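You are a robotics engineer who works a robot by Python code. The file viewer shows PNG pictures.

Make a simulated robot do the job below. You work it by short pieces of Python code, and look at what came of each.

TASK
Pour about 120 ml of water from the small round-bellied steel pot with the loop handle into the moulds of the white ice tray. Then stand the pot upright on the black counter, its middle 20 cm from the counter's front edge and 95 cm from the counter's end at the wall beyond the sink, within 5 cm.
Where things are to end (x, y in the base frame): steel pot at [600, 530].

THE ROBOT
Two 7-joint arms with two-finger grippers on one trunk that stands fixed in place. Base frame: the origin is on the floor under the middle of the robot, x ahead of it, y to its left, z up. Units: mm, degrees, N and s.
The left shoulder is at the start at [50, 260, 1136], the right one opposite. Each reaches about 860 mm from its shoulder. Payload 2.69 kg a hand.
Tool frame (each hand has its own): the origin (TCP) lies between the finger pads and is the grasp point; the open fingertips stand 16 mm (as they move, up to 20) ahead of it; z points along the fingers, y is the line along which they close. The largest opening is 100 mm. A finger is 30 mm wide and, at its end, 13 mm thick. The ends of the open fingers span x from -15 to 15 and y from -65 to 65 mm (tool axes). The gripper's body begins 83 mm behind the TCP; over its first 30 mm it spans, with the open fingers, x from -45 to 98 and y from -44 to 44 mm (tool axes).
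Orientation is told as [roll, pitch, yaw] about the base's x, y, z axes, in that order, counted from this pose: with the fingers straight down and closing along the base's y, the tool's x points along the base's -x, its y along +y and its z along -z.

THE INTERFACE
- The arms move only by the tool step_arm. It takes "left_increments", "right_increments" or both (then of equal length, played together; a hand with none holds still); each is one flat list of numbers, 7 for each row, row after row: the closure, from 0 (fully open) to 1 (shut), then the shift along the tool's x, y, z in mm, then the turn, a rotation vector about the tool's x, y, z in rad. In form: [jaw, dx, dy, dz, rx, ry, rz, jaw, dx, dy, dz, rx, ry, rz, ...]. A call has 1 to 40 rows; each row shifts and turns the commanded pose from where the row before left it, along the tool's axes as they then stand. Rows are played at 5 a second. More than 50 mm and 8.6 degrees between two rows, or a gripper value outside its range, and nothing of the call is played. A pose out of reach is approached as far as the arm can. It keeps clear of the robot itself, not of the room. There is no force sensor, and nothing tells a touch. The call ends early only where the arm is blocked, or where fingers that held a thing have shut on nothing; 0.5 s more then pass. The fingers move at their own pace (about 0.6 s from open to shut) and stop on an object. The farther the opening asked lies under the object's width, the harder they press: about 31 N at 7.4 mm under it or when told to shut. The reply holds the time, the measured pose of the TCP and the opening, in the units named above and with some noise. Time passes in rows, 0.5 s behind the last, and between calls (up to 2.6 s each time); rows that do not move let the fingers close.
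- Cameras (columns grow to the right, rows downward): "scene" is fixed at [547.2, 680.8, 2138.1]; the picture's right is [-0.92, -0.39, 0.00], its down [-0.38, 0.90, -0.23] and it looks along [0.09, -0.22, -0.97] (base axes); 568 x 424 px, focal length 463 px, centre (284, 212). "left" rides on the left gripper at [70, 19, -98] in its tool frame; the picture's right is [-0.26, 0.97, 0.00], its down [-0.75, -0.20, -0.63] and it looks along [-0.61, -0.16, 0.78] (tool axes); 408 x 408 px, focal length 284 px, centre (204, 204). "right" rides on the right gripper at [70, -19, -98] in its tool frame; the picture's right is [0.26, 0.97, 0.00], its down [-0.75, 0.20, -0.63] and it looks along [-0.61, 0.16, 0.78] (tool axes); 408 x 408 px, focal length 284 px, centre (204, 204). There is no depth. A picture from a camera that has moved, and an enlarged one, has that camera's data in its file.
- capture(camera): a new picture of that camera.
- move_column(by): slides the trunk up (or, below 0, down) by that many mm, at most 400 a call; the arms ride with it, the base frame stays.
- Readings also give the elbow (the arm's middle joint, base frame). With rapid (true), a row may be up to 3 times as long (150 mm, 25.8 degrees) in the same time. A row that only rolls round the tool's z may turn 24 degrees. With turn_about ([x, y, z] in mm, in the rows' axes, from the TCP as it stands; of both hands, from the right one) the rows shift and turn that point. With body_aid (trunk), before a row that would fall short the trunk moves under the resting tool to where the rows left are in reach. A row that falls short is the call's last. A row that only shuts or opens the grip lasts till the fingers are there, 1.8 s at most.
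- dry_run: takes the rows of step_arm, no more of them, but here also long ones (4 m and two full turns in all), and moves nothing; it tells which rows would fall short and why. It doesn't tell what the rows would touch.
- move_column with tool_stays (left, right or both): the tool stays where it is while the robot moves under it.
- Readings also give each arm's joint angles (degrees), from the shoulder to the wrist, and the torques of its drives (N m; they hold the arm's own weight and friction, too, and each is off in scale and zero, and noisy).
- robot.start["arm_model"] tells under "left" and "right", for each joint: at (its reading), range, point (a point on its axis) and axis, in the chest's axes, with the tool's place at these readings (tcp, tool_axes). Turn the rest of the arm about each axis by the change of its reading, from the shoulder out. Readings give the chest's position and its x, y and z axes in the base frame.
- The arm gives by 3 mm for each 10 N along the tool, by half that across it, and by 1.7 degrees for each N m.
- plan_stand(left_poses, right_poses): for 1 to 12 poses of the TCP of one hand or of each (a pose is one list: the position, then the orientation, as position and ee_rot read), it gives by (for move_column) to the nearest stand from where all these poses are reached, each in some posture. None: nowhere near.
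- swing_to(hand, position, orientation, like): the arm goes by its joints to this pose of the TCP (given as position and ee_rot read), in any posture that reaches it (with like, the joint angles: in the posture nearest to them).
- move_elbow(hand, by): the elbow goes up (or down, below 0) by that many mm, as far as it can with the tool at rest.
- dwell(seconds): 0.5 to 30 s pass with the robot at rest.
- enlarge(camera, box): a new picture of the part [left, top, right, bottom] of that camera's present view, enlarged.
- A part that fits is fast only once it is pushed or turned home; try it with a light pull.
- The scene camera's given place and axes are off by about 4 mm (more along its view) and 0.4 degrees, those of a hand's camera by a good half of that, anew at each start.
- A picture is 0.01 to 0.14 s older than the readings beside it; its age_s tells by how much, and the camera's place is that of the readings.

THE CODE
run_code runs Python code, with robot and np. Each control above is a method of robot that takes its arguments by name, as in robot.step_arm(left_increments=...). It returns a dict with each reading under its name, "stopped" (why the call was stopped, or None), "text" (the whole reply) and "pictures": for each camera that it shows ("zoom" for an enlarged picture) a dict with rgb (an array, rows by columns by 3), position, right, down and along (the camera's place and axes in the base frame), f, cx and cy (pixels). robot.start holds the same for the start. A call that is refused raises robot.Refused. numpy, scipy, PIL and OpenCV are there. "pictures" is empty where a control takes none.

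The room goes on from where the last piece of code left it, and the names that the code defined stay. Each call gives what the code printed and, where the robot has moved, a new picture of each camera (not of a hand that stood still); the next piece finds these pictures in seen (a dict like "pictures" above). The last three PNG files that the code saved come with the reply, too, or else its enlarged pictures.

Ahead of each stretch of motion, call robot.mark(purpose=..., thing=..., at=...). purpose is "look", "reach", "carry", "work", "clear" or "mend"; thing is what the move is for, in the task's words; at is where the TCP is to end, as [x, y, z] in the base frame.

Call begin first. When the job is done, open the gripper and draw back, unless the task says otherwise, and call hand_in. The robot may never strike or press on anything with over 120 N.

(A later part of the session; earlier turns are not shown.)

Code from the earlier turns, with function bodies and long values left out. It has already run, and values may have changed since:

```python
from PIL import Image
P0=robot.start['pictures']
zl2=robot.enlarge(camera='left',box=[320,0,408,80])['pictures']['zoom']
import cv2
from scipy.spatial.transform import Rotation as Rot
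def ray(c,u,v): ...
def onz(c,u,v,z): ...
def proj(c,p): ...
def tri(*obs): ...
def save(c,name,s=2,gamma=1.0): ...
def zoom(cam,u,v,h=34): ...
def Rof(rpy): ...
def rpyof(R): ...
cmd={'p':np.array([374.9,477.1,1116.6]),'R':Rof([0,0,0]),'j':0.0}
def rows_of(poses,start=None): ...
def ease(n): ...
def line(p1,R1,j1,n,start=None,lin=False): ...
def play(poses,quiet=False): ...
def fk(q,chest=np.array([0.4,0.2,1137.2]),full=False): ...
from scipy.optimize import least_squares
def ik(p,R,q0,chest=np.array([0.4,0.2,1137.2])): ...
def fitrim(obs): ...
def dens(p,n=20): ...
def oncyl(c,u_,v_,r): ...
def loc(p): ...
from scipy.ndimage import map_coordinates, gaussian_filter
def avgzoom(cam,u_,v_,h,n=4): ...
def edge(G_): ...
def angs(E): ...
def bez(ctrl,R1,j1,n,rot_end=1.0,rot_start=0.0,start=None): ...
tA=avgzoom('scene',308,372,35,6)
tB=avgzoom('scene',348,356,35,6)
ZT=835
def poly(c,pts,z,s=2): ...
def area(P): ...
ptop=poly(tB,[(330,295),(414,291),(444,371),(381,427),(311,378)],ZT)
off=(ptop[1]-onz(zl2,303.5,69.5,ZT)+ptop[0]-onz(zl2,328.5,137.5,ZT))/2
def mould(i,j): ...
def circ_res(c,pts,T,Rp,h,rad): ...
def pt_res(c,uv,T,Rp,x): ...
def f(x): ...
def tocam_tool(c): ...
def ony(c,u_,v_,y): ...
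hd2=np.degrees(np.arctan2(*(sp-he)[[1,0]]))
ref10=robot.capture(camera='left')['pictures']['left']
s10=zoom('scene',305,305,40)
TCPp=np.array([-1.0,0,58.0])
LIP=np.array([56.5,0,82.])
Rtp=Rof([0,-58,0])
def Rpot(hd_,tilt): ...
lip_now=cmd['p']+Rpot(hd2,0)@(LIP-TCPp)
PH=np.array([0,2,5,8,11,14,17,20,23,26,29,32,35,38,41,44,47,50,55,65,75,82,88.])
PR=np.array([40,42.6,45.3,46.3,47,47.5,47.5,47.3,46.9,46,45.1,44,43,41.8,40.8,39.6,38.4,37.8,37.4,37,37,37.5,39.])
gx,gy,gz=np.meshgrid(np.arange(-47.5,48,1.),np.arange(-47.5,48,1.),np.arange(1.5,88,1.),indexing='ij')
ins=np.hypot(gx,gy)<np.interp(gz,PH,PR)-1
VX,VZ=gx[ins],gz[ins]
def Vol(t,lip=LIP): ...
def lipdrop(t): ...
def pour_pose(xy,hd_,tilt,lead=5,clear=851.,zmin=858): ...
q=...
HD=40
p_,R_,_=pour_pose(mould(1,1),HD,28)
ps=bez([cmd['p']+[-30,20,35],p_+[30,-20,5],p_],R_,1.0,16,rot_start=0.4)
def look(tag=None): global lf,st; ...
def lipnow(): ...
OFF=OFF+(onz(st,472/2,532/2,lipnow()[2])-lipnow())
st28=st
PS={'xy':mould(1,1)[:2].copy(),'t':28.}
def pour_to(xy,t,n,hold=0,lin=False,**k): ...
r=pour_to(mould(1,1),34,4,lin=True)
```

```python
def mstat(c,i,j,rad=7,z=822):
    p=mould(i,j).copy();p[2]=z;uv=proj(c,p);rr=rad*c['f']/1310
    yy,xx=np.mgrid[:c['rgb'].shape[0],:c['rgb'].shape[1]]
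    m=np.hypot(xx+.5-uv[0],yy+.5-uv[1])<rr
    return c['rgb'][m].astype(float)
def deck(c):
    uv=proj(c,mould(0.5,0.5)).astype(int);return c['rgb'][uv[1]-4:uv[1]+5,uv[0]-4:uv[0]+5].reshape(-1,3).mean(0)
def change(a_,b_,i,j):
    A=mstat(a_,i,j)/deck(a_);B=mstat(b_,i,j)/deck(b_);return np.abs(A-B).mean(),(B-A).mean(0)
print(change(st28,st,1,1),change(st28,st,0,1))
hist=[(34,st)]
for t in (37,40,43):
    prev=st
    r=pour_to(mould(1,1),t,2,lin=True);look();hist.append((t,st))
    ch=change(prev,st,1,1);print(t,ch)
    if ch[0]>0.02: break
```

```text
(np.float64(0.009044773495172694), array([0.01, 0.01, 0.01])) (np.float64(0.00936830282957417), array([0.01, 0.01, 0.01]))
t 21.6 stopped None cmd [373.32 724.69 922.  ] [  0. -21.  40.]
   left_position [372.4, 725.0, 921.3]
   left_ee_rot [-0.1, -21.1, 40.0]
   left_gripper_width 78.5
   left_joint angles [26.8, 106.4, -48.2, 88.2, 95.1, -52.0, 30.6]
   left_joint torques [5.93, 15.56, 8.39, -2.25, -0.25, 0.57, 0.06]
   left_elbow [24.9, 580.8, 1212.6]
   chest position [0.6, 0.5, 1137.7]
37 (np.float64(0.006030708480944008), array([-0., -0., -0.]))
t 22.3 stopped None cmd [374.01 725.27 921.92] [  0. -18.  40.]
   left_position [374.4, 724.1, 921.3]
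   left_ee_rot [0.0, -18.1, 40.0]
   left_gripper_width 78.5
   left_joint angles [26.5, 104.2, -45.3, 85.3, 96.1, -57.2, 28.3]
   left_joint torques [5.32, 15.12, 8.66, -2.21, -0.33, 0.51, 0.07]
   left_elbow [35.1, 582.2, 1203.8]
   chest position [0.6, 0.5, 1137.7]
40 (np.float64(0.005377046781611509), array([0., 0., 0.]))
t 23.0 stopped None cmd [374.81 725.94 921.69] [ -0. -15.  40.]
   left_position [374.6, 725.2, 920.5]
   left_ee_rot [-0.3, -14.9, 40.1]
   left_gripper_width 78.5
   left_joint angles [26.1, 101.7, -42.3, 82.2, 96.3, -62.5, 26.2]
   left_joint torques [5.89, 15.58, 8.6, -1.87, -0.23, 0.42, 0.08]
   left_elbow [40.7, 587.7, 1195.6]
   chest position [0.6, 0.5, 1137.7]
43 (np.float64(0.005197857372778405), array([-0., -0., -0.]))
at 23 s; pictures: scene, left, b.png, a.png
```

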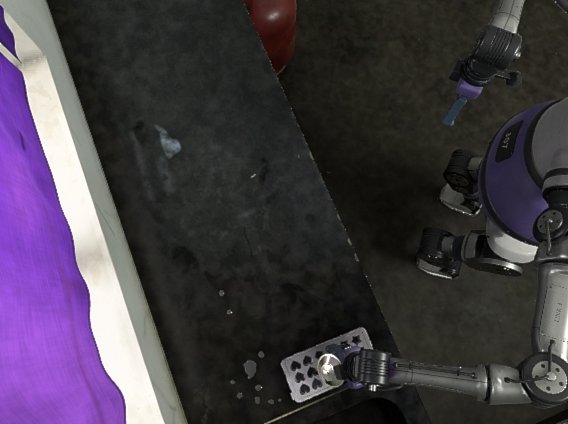

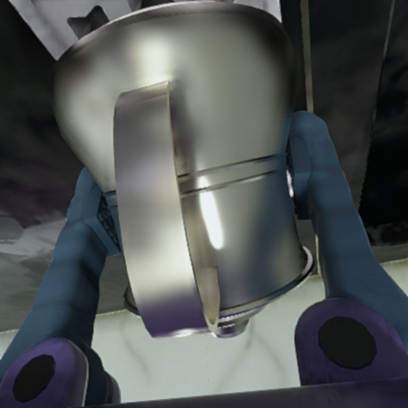

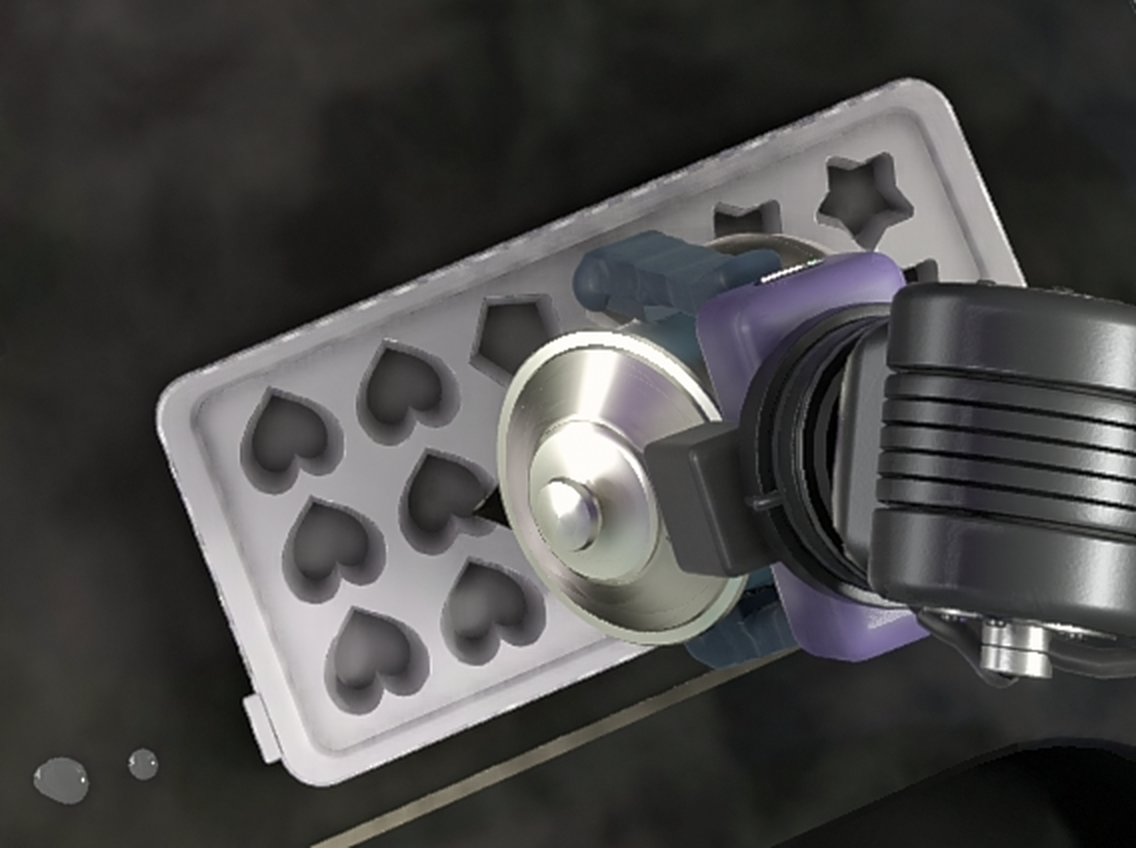

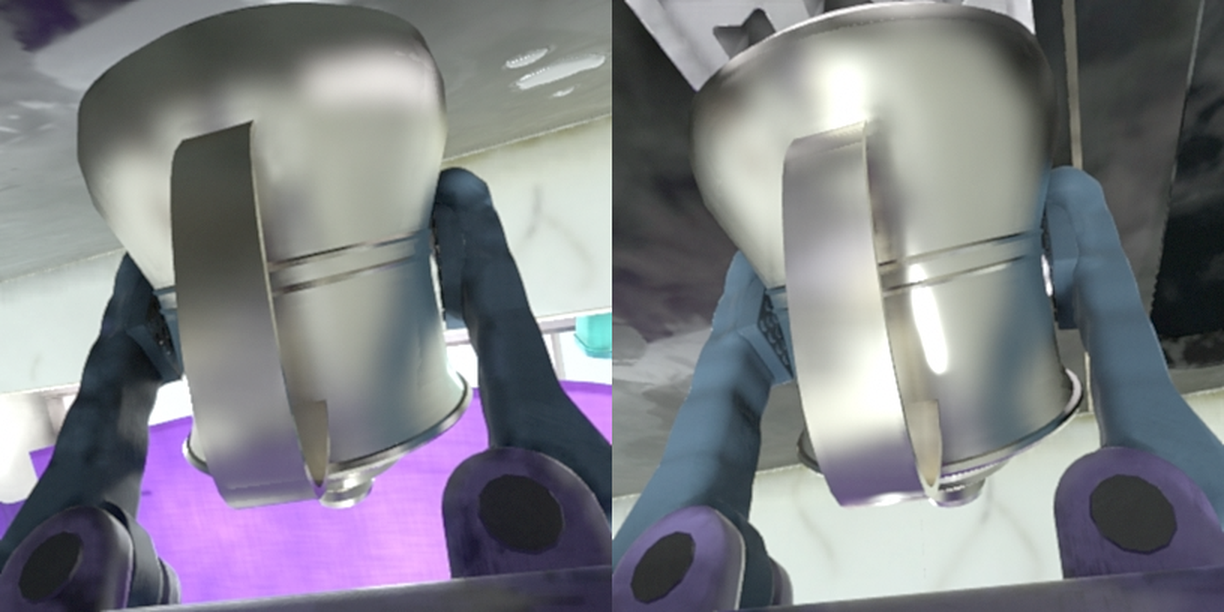

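```python
for t in (46,49,52):
    prev=st
    r=pour_to(mould(1,1),t,2,lin=True);look();hist.append((t,st))
    ch=change(prev,st,1,1);print(t,ch,change(prev,st,0,1))
    if ch[0]>0.015: break
```

```text
t 23.7 stopped None cmd [375.74 726.72 921.26] [  0. -12.  40.]
   left_position [375.6, 727.2, 920.9]
   left_ee_rot [-0.2, -12.2, 40.0]
   left_gripper_width 78.5
   left_joint angles [25.8, 99.1, -39.2, 78.8, 95.9, -67.6, 24.2]
   left_joint torques [6.46, 16.0, 8.31, -1.29, -0.17, 0.42, 0.07]
   left_elbow [45.6, 591.8, 1178.6]
   chest position [0.6, 0.5, 1137.7]
46 (np.float64(0.00585155335414152), array([-0., -0., -0.])) (np.float64(0.034445087219295796), array([-0.03, -0.03, -0.03]))
t 24.6 stopped None cmd [376.79 727.6  920.71] [-0. -9. 40.]
   left_position [375.4, 727.2, 920.9]
   left_ee_rot [-0.2, -9.1, 40.1]
   left_gripper_width 78.5
   left_joint angles [26.0, 95.8, -35.5, 75.3, 94.1, -73.8, 22.5]
   left_joint torques [6.59, 16.37, 8.34, -1.01, -0.09, 0.33, 0.05]
   left_elbow [57.0, 587.6, 1163.4]
   chest position [0.6, 0.5, 1137.7]
49 (np.float64(0.006882357710786382), array([0., 0., 0.])) (np.float64(0.017986153308155773), array([-0.02, -0.02, -0.02]))
t 25.2 stopped None cmd [377.96 728.58 920.11] [-0. -6. 40.]
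   left_position [377.0, 730.1, 920.5]
   left_ee_rot [-0.3, -6.0, 40.0]
   left_gripper_width 78.5
   left_joint angles [27.2, 91.6, -31.6, 71.4, 90.8, -80.4, 20.7]
   left_joint torques [7.49, 16.2, 8.65, -0.63, -0.09, 0.16, -0.02]
   left_elbow [66.4, 589.1, 1142.9]
   chest position [0.5, 0.5, 1137.7]
52 (np.float64(0.010392576233740522), array([-0., -0., -0.])) (np.float64(0.2737878415251994), array([0.27, 0.29, 0.26]))
at 27 s; pictures: scene, left, b.png, a.png
```

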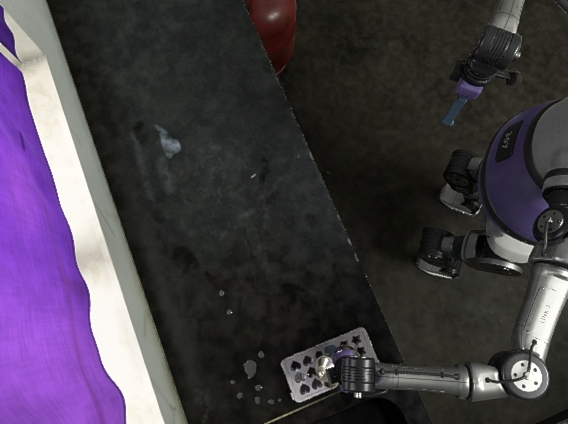

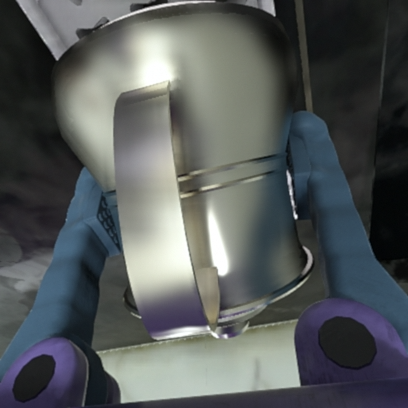

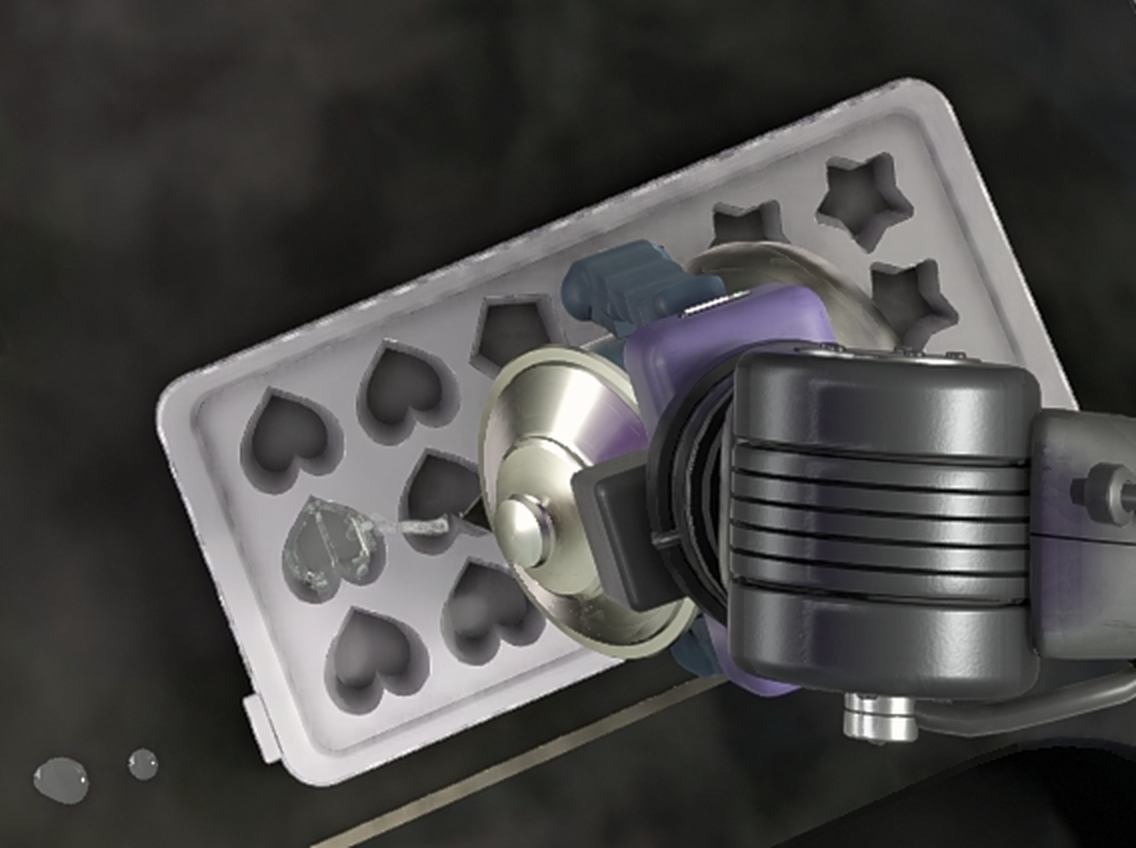

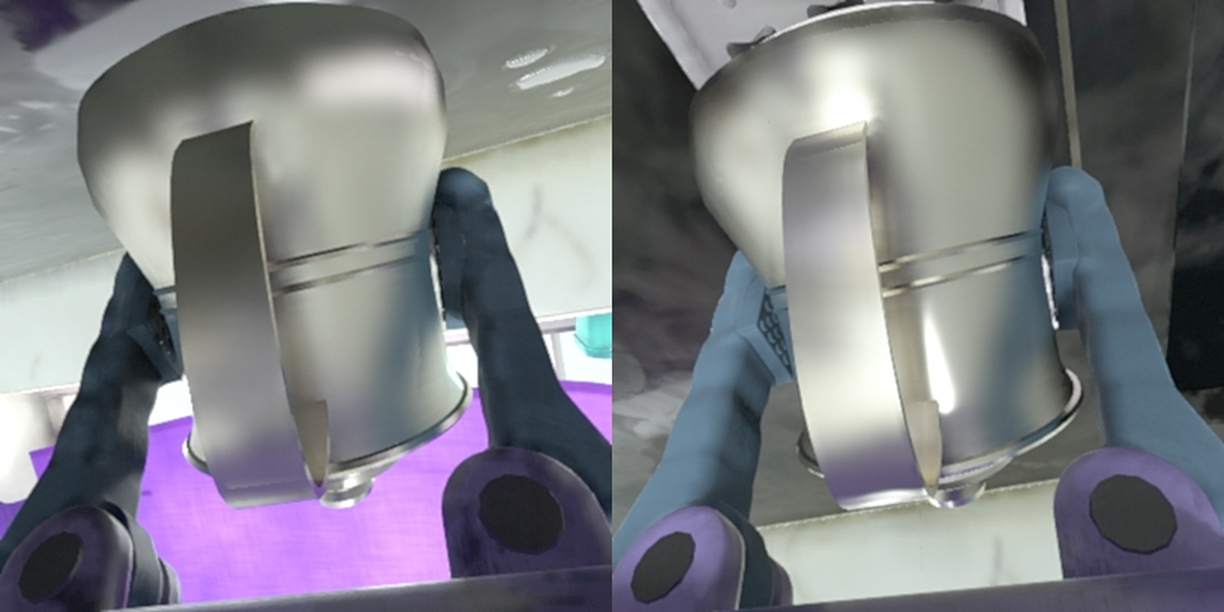

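```python
look()
hA=avgzoom('scene',308,372,35,3)
save(hA['rgb'][100:400,100:420],'a.png',3.2,0.8)
save(np.hstack([h['rgb'][215:335,125:265] for t,h in hist[-4:]]+[st['rgb'][215:335,125:265]]),'c.png',2.6,0.8)
```

```text
at 29 s; pictures: b.png, a.png, c.png
```

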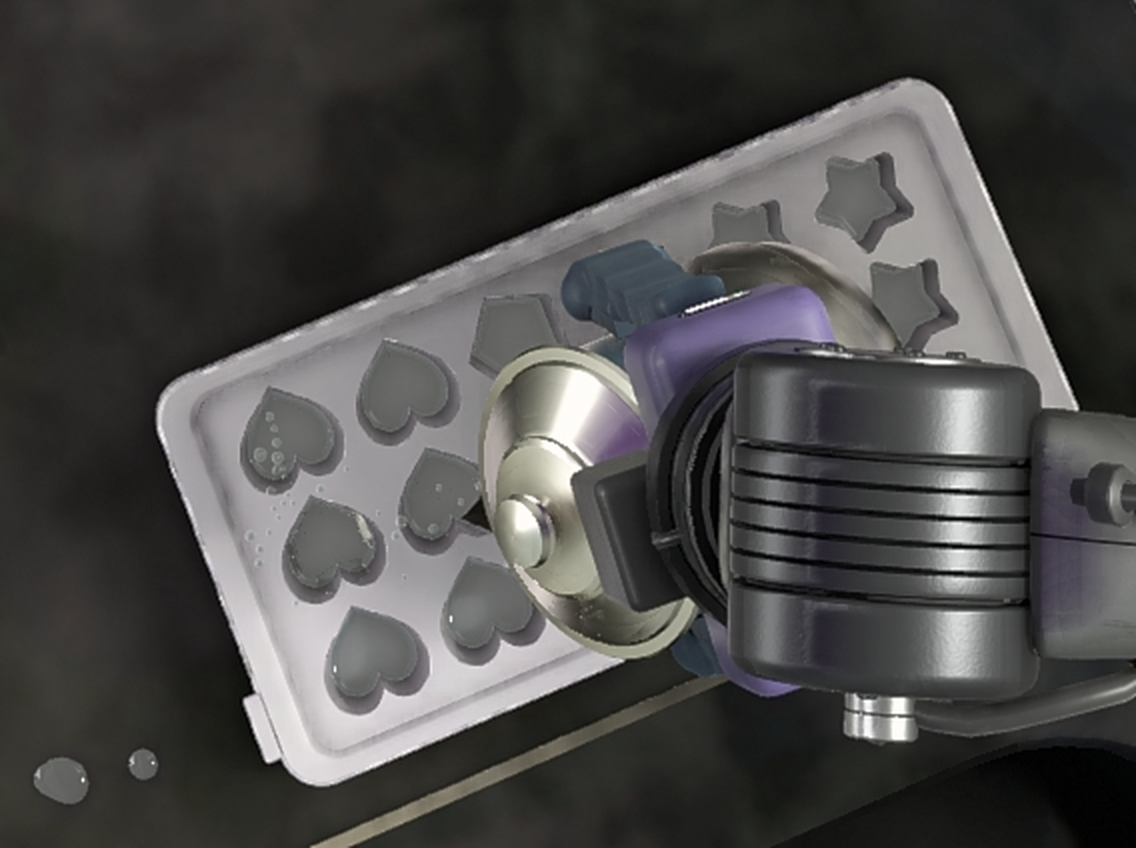

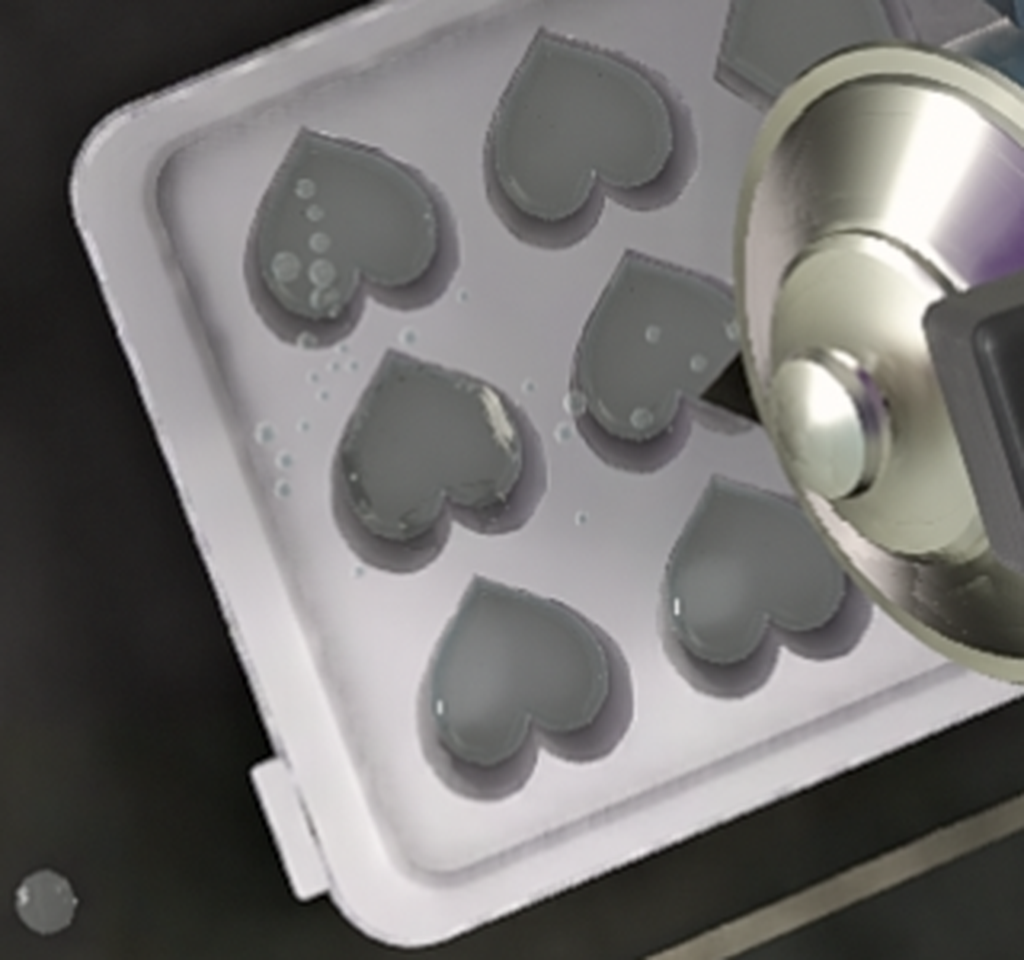

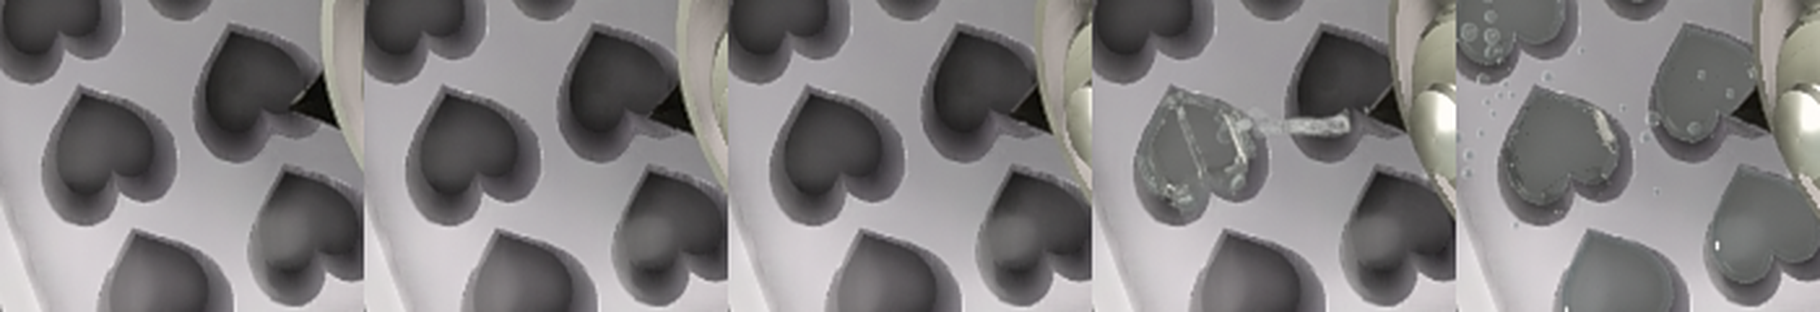

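```python
hA=avgzoom('scene',308,372,35,3)
hB=avgzoom('scene',348,356,35,3)
def samp(c,uv,ch=None):
    im=c['rgb'].astype(float)
    return np.stack([map_coordinates(im[...,k],[uv[...,1]-.5,uv[...,0]-.5],order=3,mode='nearest') for k in range(3)],-1)
def crop(c,i,j,h=42,s=6,gam=0.8):
    uv=proj(c,mould(i,j)).astype(int);im=c['rgb'][uv[1]-h:uv[1]+h,uv[0]-h:uv[0]+h].astype(float)
    im=np.clip((im/np.percentile(im,97))**gam*230,0,255).astype(np.uint8)
    return cv2.resize(im,None,fx=s,fy=s,interpolation=cv2.INTER_CUBIC)
Image.fromarray(np.vstack([np.hstack([crop(tA,0,2),crop(tA,1,0),crop(tB,5,0)]),np.hstack([crop(hA,0,2),crop(hA,1,0),crop(hB,5,0)])])).save('a.png')
def leftcam(p_,R_):
    t_=tocam_tool(P0['left']);d=dict(t_);d['position']=p_+R_@t_['position']
    for k in ('along','right','down'): d[k]=R_@t_[k]
    return d
for i_ in (1,1.4,1.8):
  for t in (58,66,72):
    p_,R_,_=pour_pose(mould(i_,1),HD,t);c_=leftcam(p_,R_)
    print(i_,t,[tuple(proj(c_,mould(i,j)).astype(int).tolist()) for i,j in [(5,0),(5,1),(5,2),(4,0),(3,0)]])
```

```text
1 58 [(75, -7), (129, -33), (190, -63), (111, 64), (140, 119)]
1 66 [(86, 6), (138, -17), (194, -44), (117, 73), (143, 128)]
1 72 [(93, 14), (143, -8), (197, -32), (120, 79), (144, 134)]
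1.4 58 [(90, 23), (143, 0), (200, -26), (124, 87), (149, 138)]
1.4 66 [(99, 34), (149, 12), (203, -11), (128, 97), (152, 148)]
1.4 72 [(104, 41), (153, 20), (205, -1), (130, 102), (152, 154)]
1.8 58 [(105, 51), (155, 30), (209, 6), (135, 109), (158, 155)]
1.8 66 [(111, 61), (160, 41), (212, 19), (138, 118), (160, 166)]
1.8 72 [(115, 67), (162, 47), (214, 26), (139, 124), (160, 173)]
at 29 s; pictures: a.png
```

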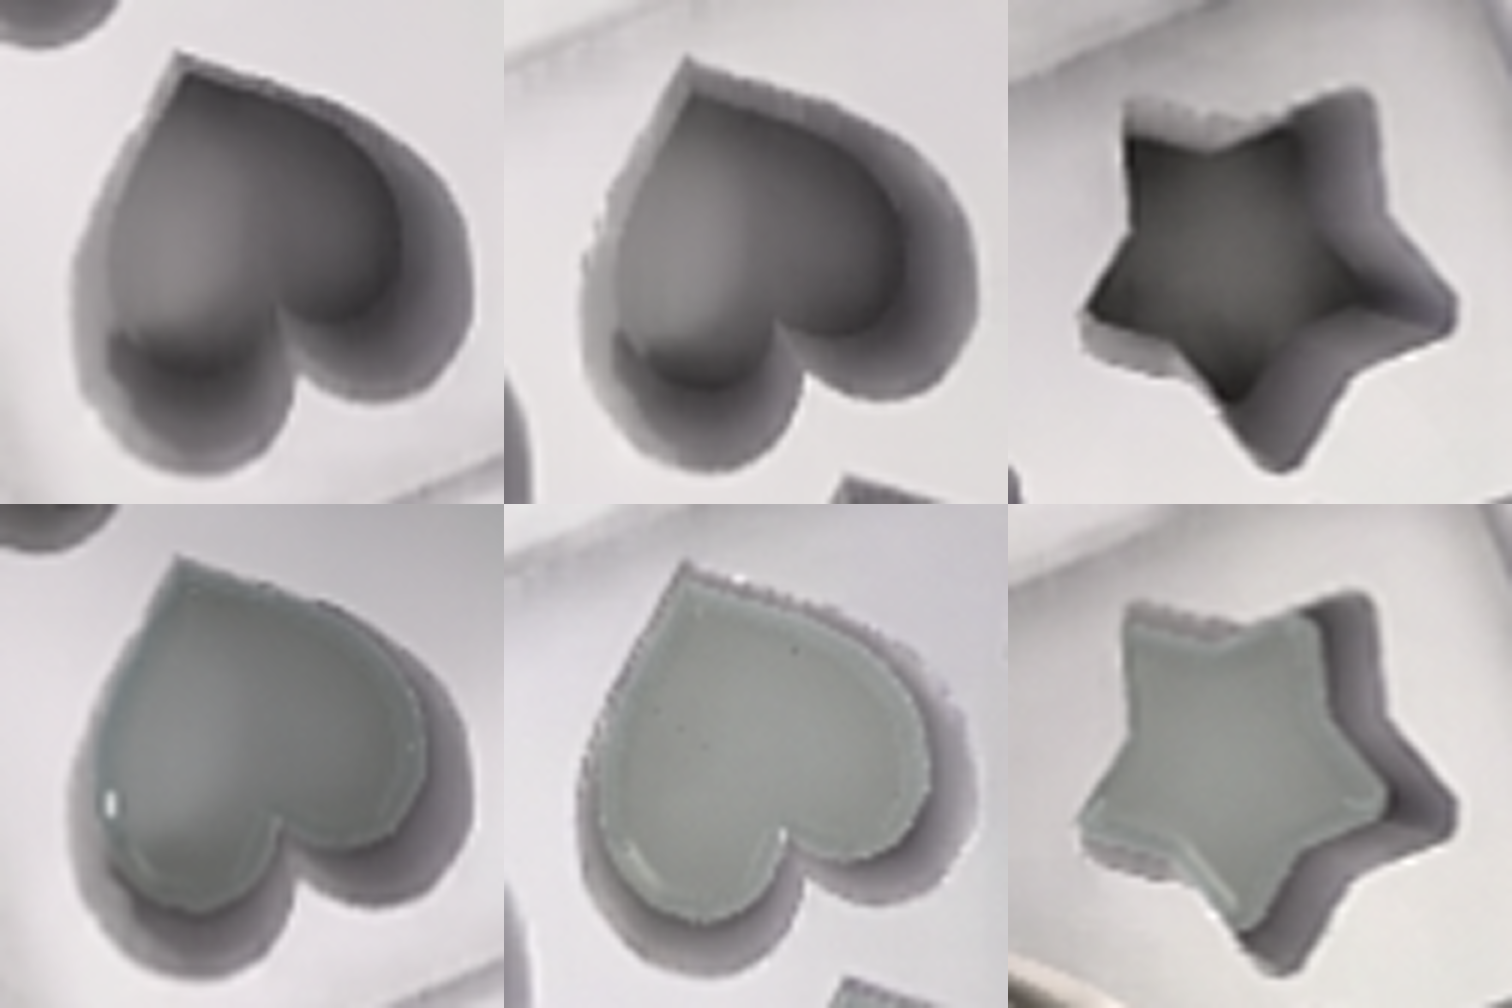

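```python
def enh(im,s,lo=1,hi=99):
    im=im.astype(float);a_,b_=np.percentile(im,[lo,hi]);im=np.clip((im-a_)/(b_-a_),0,1)*255
    return cv2.resize(im.astype(np.uint8),None,fx=s,fy=s,interpolation=cv2.INTER_CUBIC)
Image.fromarray(enh(zl2['rgb'][0:150,215:408],6)).save('a.png')
lz=avgzoom('left',110,34,34,2);save(lz,'b.png',2,0.8)
g_=tB['rgb'].mean(2);lap=cv2.Laplacian(gaussian_filter(np.log(g_+5),0.9),cv2.CV_64F)
Image.fromarray(np.hstack([enh(np.log(g_[205:360,175:290]+5),6),enh(lap[205:360,175:290],6,6,94)])).save('c.png')
```

```text
at 29 s; pictures: a.png, b.png, c.png
```

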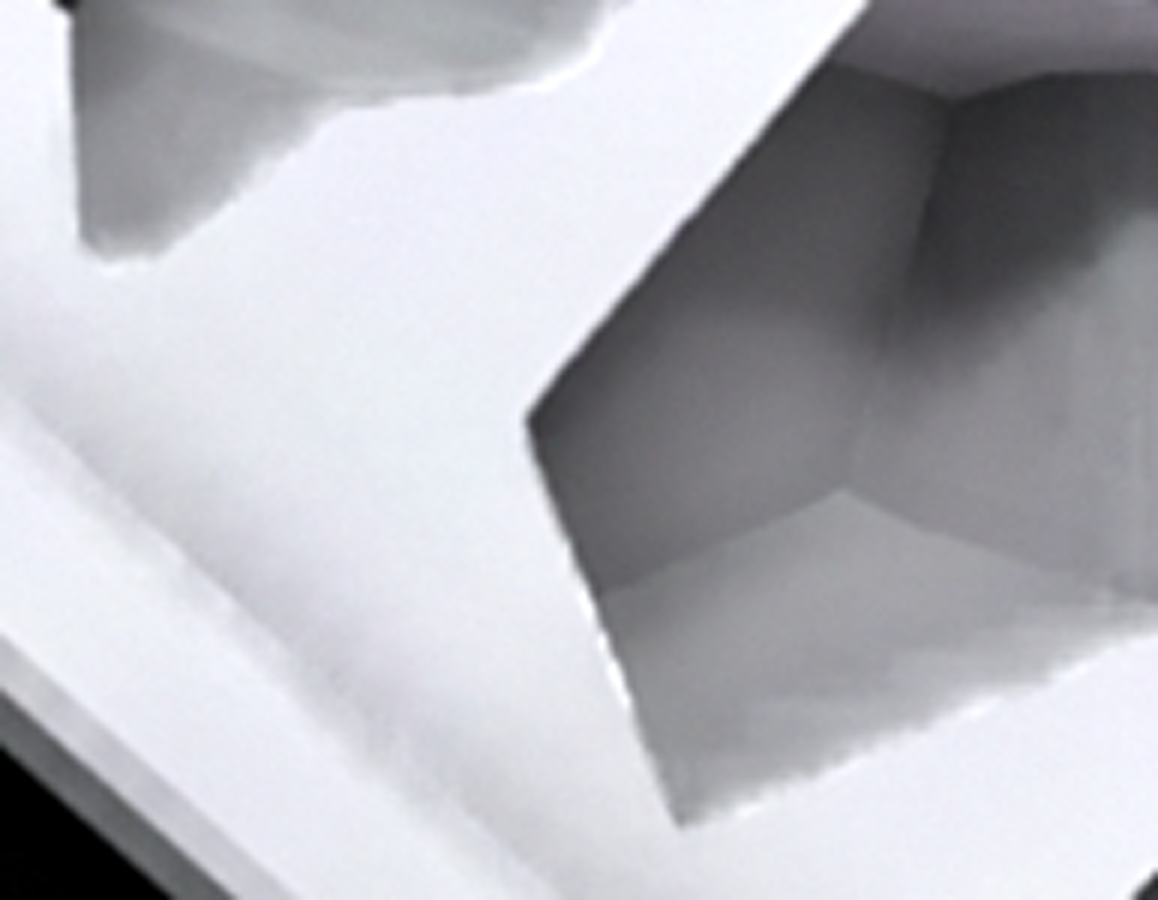

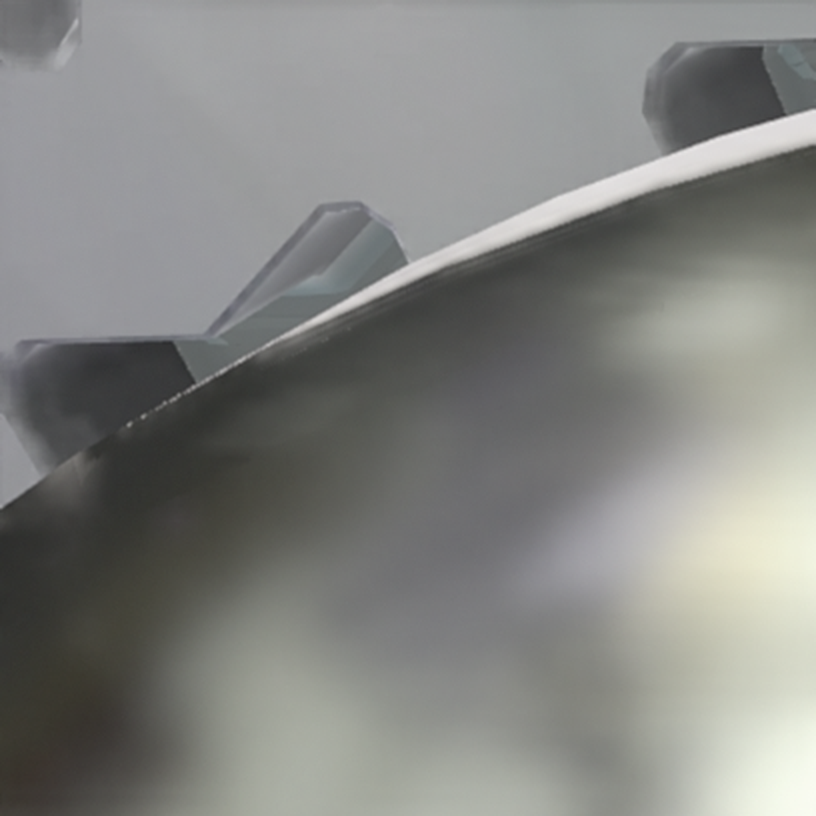

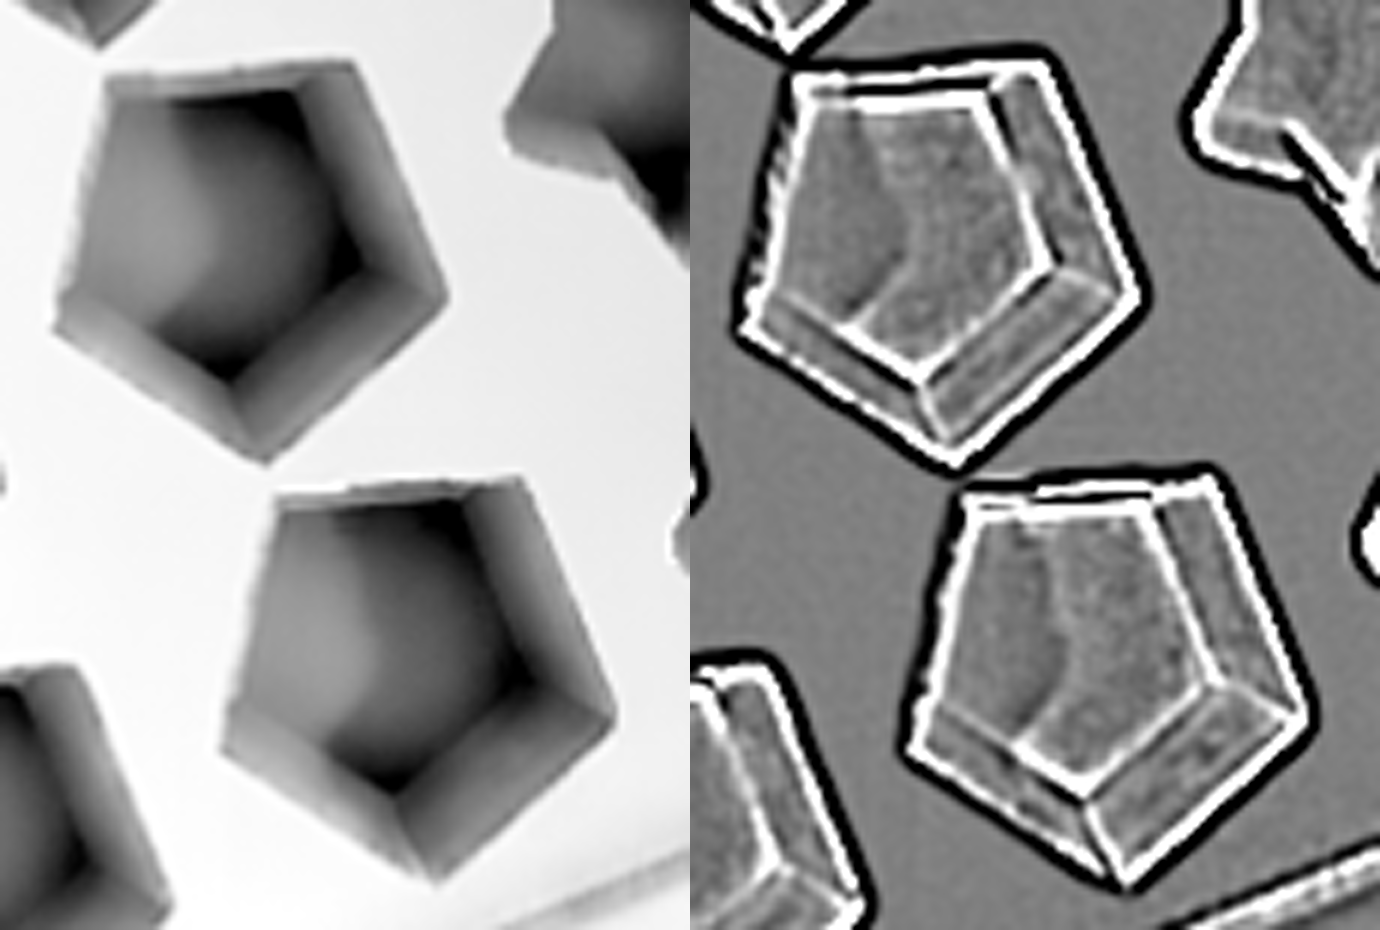

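```python
A_=lambda x,y:np.array([215+x/6,y/6])
B_=lambda x,y:np.array([175+x/6,205+y/6])
top1=[B_(*q) for q in [(105,72),(357,59),(452,301),(266,466),(52,329)]];bot1=[B_(*q) for q in [(117,99),(298,91),(364,268),(230,384),(77,288)]]
top2=[B_(*q) for q in [(274,489),(524,476),(621,720),(434,886),(219,749)]];bot2=[B_(*q) for q in [(283,510),(464,502),(531,679),(396,797),(243,700)]]
ang0=np.arctan2(*(ptop[0]-ptop.mean(0))[[1,0]]);sg=np.sign(np.cross(ptop[0]-ptop.mean(0),ptop[1]-ptop.mean(0))[2])
def vtx(c,k,R_,dz,a0): an=a0+sg*k*2*np.pi/5;return np.array([c[0]+R_*np.cos(an),c[1]+R_*np.sin(an),ZT-dz])
def lined(p,a_,b_): d=(b_-a_)/np.linalg.norm(b_-a_);q=p-a_;return q[0]*d[1]-q[1]*d[0]
def f(x):
    Rt,Rb,D,Rk,Dk,a0,a1=x[:7];cl,c1,c2=x[7:9],x[9:11],x[11:13];o=[]
    for c_,tp,bt in ((c1,top1,bot1),(c2,top2,bot2)):
        for k in range(5): o+=list(proj(tB,vtx(c_,k,Rt,0,a0))-tp[k])+list(proj(tB,vtx(c_,k,Rb,D,a0))-bt[k])
    V=lambda k,R_,d:proj(zl2,vtx(cl,k,R_,d,a1))
    o+=list(V(1,Rt,0)-A_(525,420))+list(V(0,Rt,0)-A_(681,831))+list(V(4,Rb,D)-A_(843,488))+list(V(3,Rb,D)-A_(952,102))
    o+=list(V(4,Rk,Dk)-A_(925,530))+list(V(3,Rk,Dk)-A_(1050,73))
    o+=[lined(A_(1150,598),V(4,Rk,Dk),V(4,Rt,0)),lined(A_(1150,70),V(3,Rk,Dk),V(3,Rt,0)),lined(A_(868,2),V(1,Rt,0),V(2,Rt,0)),lined(A_(1150,634),V(0,Rt,0),V(4,Rt,0)),lined(A_(605,597),V(4,Rb,D),V(0,Rb,D)),lined(A_(825,62),V(3,Rb,D),V(2,Rb,D))]
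    return o
s=least_squares(f,np.r_[15.8,11.6,19.5,13.3,15,ang0,ang0,mould(3,0)[:2]-off[:2],mould(3,1)[:2],mould(3,2)[:2]]);print(s.x,np.std(s.fun),s.fun[-18:])
print(np.sqrt(np.diag(np.linalg.inv(s.jac.T@s.jac)))[:5]*np.std(s.fun))
Rt,Rb,D,Rk,Dk=s.x[:5]
def scl(d): return np.interp(d,[0,Dk,D],[1,Rk/Rt,Rb/Rt])
print('pent area',2.3776*Rt**2)
AT=6*(2.3776*Rt**2+603+459)
def vtray(d): dd=np.linspace(d,D,400);return AT*np.trapezoid(scl(dd)**2,dd)/1000
print([(d,round(vtray(d),1)) for d in range(0,20)])
```

```text
[ 15.82  11.52  20.46  13.38  16.49  -0.48  -0.48 394.22 697.04 377.9
 717.13 355.71 739.68] 0.4254448731506941 [-0.44  0.43  0.64 -0.84  0.34  0.34  0.15  0.18 -0.31 -0.35  0.38  0.21
  0.97 -0.25  0.36 -1.16  0.32 -0.43]
[0.04 0.05 0.18 0.09 0.22]
pent area 594.7443671210812
[(0, np.float64(164.4)), (1, np.float64(154.6)), (2, np.float64(144.9)), (3, np.float64(135.4)), (4, np.float64(126.1)), (5, np.float64(117.0)), (6, np.float64(108.1)), (7, np.float64(99.3)), (8, np.float64(90.7)), (9, np.float64(82.3)), (10, np.float64(74.0)), (11, np.float64(65.9)), (12, np.float64(58.0)), (13, np.float64(50.3)), (14, np.float64(42.7)), (15, np.float64(35.3)), (16, np.float64(28.0)), (17, np.float64(20.9)), (18, np.float64(14.3)), (19, np.float64(8.2))]
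at 29 s; pictures: none, as the robot has not moved
```

```python
from scipy.ndimage import gaussian_filter1d
OUT={}
def outline(c,i,j):
    m=mould(i,j);an=np.radians(np.arange(0,360,4.));rr=np.arange(6,20,0.05);res=[]
    for a_ in an:
        P=m+np.outer(rr,[np.cos(a_),np.sin(a_),0]);v=samp(c,proj(c,P)).mean(1)
        dv=np.gradient(gaussian_filter1d(v,3));k=dv.argmax();res.append((a_,rr[k],dv[k]))
    return np.array(res)
for i in range(6):
    for j in range(3): OUT[i,j]=outline(tA if i<3 else tB,i,j)
def profile(c,i,j):
    m=mould(i,j);O=OUT[i,j];away=m[:2]-c['position'][:2];aa=np.arctan2(away[1],away[0])
    dr=np.abs(np.roll(O[:,1],1)-np.roll(O[:,1],-1))
    sel=(np.cos(O[:,0]-aa)>0.55)&(O[:,1]>11.5)&(dr<1.6)
    ds=np.arange(-3,20.4,0.1)
    P=np.array([[m+[r_*(scl(d) if d>0 else 1-d*(1-Rk/Rt)/Dk)*np.cos(a_),r_*(scl(d) if d>0 else 1-d*(1-Rk/Rt)/Dk)*np.sin(a_),-d] for d in ds] for a_,r_,_ in O[sel]])
    return ds,samp(c,proj(c,P)).mean(0)
def level(c,i,j):
    ds,v=profile(c,i,j);ch=(v[:,1]-(v[:,0]+v[:,2])/2)/v.mean(1)
    d=np.gradient(gaussian_filter1d(ch,5));d[ds<0.3]=0
    k=d.argmax();l=np.gradient(gaussian_filter1d(v.mean(1),3));m=np.abs(ds-ds[k])<2
    return round(float(ds[k]),1),round(float(ds[m][l[m].argmax()]),1)
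for ij in [(0,0),(0,1),(0,2),(1,0),(1,2)]: print(ij,level(hA,*ij))
print(level(hB,5,0),level(hB,5,1))
for ij in [(0,0),(1,0),(0,2),(3,0)]:
    ds,v=profile(tA,*ij);print(ij,v.mean(1)[::10].round())
```

```text
(0, 0) (16.9, 17.0)
(0, 1) (16.9, 17.0)
(0, 2) (17.0, 17.0)
(1, 0) (17.0, 17.1)
(1, 2) (16.9, 17.0)
(16.9, 17.3) (17.0, 17.3)
(0, 0) [222. 215. 196. 167. 138. 118. 110. 109. 108. 105. 102.  98.  95.  91.
  87.  83.  80.  77.  73.  70.  65.  60.  56.  49.]
(1, 0) [207. 204. 188. 156. 124. 106. 102. 102. 100.  97.  94.  91.  88.  86.
  83.  80.  77.  73.  70.  67.  62.  56.  51.  45.]
(0, 2) [218. 216. 200. 166. 133. 118. 117. 116. 113. 107. 101.  96.  92.  88.
  85.  82.  79.  75.  71.  68.  62.  56.  52.  47.]
(3, 0) [168. 166. 151. 124.  96.  83.  84.  87.  86.  83.  80.  77.  75.  73.
  71.  69.  67.  65.  63.  60.  57.  52.  48.  44.]
at 29 s; pictures: none, as the robot has not moved
```

```python
LV=[(52,17.0)]
xy1=mould(1.85,1)[:2]
robot.mark(purpose='work',thing='pour water from the steel pot into the ice tray moulds',at=list(map(float,pour_pose(xy1,HD,58)[0])))
n=18;e_=np.r_[ease(6),np.ones(n-6)];tt=52+6*(np.arange(1,n+1)/n)**1.2
ps=[pour_pose(PS['xy']+(xy1-PS['xy'])*a_,HD,t) for a_,t in zip(e_,tt)]
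r=play(ps);PS['xy']=xy1;PS['t']=58
look()
def gauge(show=True):
    global hA
    hA=avgzoom('scene',308,372,35,3)
    L_=[level(hA,*ij) for ij in [(0,0),(0,1),(0,2),(1,0),(1,2)]];d=np.median([l[0] for l in L_])
    print(L_,'d',d,'ml',round(vtray(d),1))
    if show: save(hA['rgb'][50:410,100:500],'c.png',2.8,0.8)
    return d
gauge()
```

```text
t 33.2 stopped None cmd [359.05 709.47 918.35] [ 0.  0. 40.]
   left_position [358.3, 709.9, 919.0]
   left_ee_rot [-0.3, -0.1, 40.0]
   left_gripper_width 78.5
   left_joint angles [25.8, 93.7, -32.6, 73.7, 95.2, -84.2, 21.7]
   left_joint torques [7.31, 15.48, 8.39, -1.06, -0.05, -0.06, -0.01]
   left_elbow [60.1, 590.0, 1151.3]
   chest position [0.5, 0.4, 1137.7]
[(19.4, 18.9), (17.2, 17.4), (18.9, 19.0), (16.9, 18.3), (10.4, 12.3)] d 17.2 ml 19.6
at 37 s; pictures: scene, left, b.png, a.png, c.png
```

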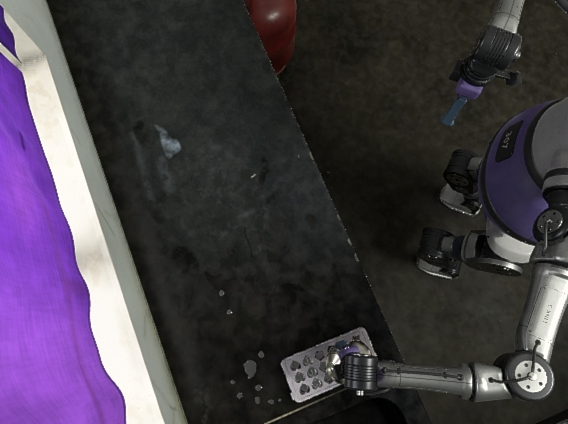

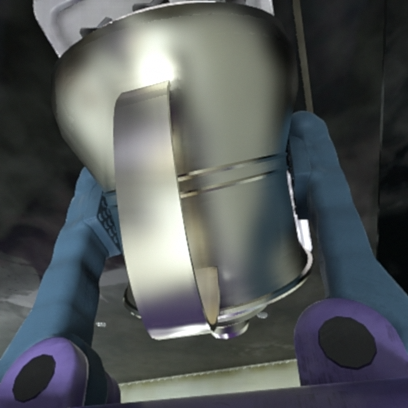

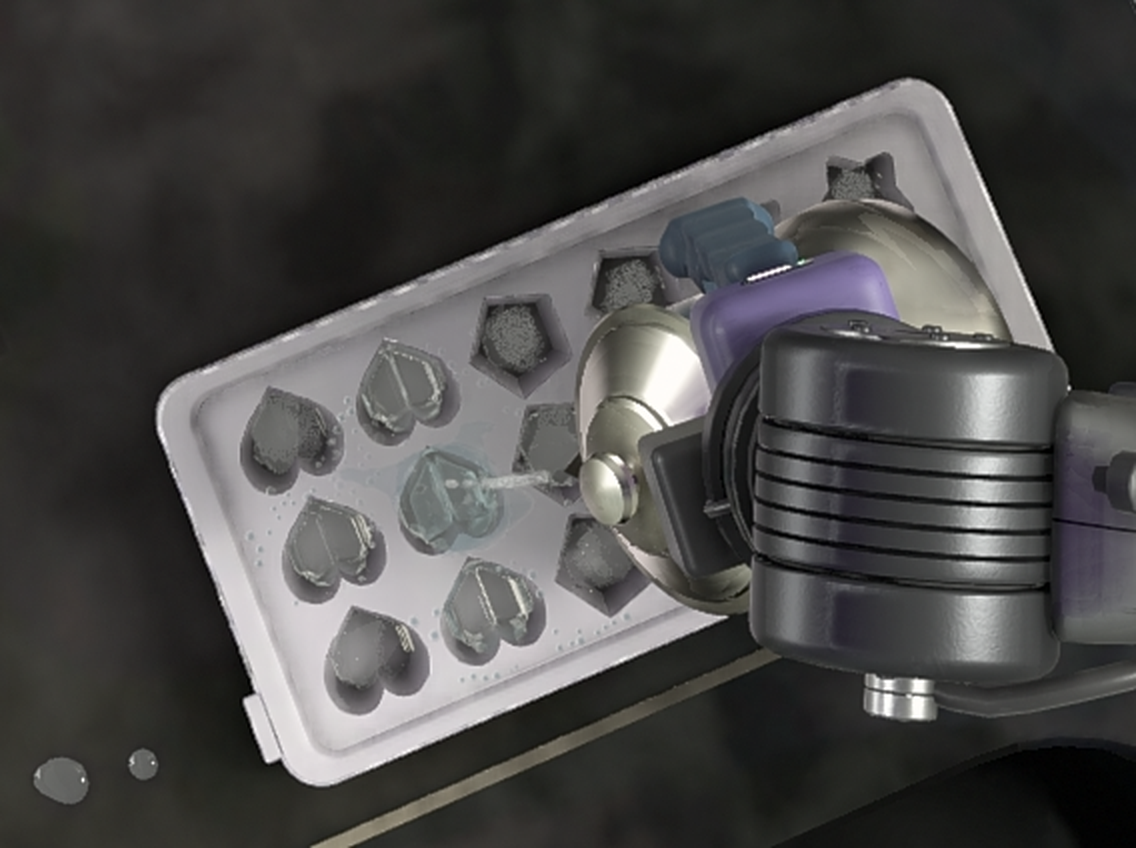

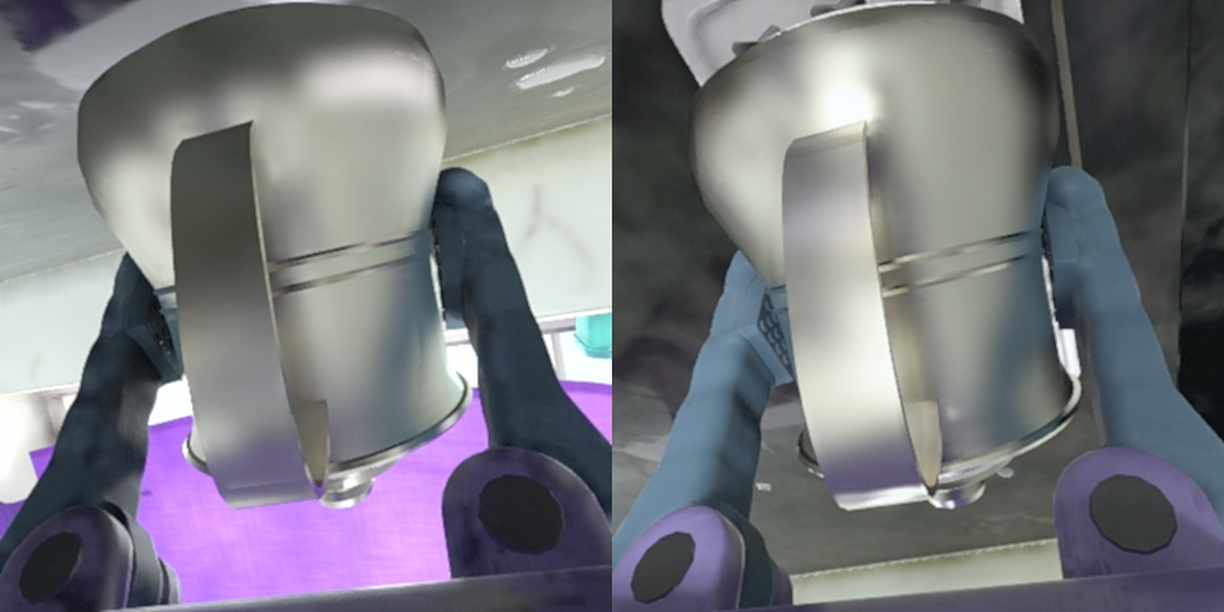

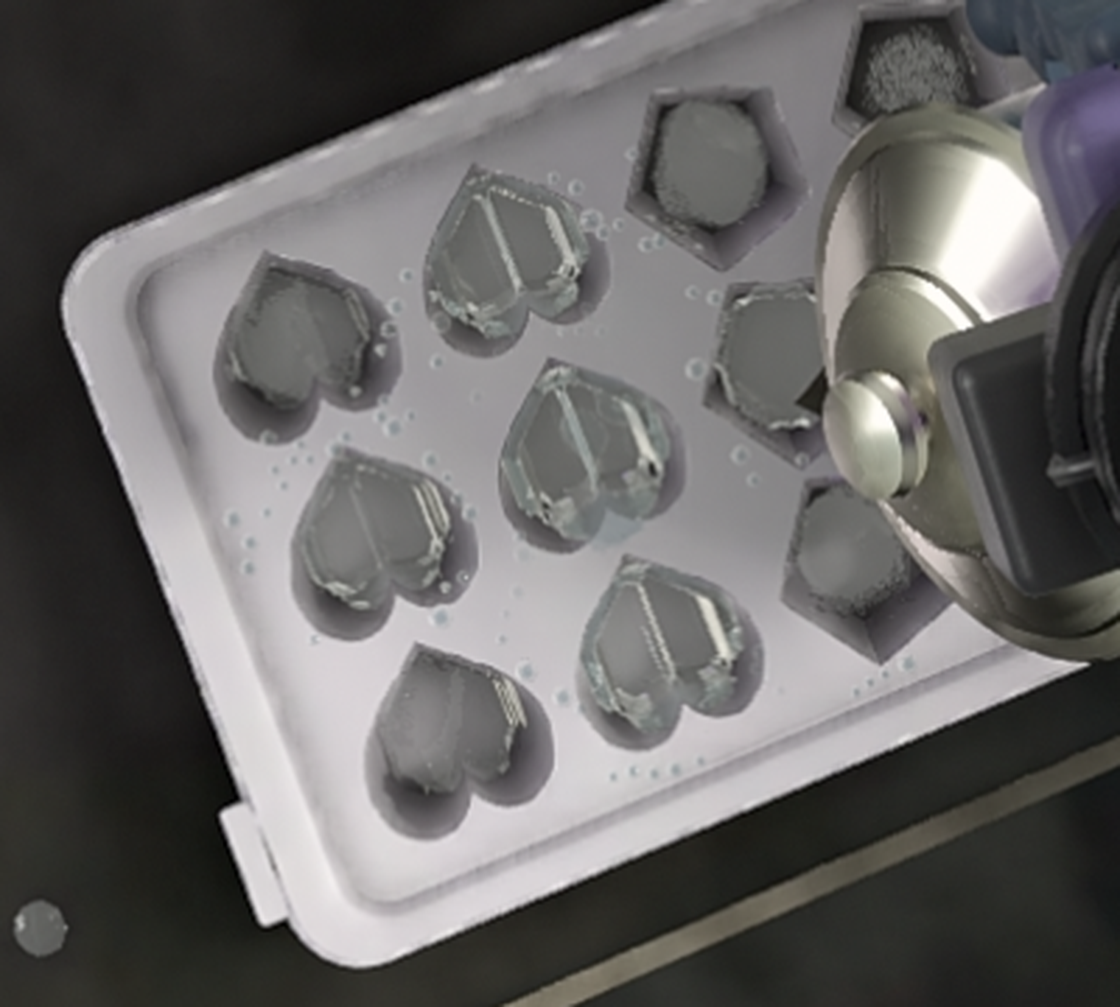

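```python
look();d=gauge()
```

```text
[(19.4, 20.3), (17.4, 17.5), (17.8, 18.4), (13.8, 13.1), (10.1, 12.0)] d 17.4 ml 18.2
at 44 s; pictures: b.png, a.png, c.png
```

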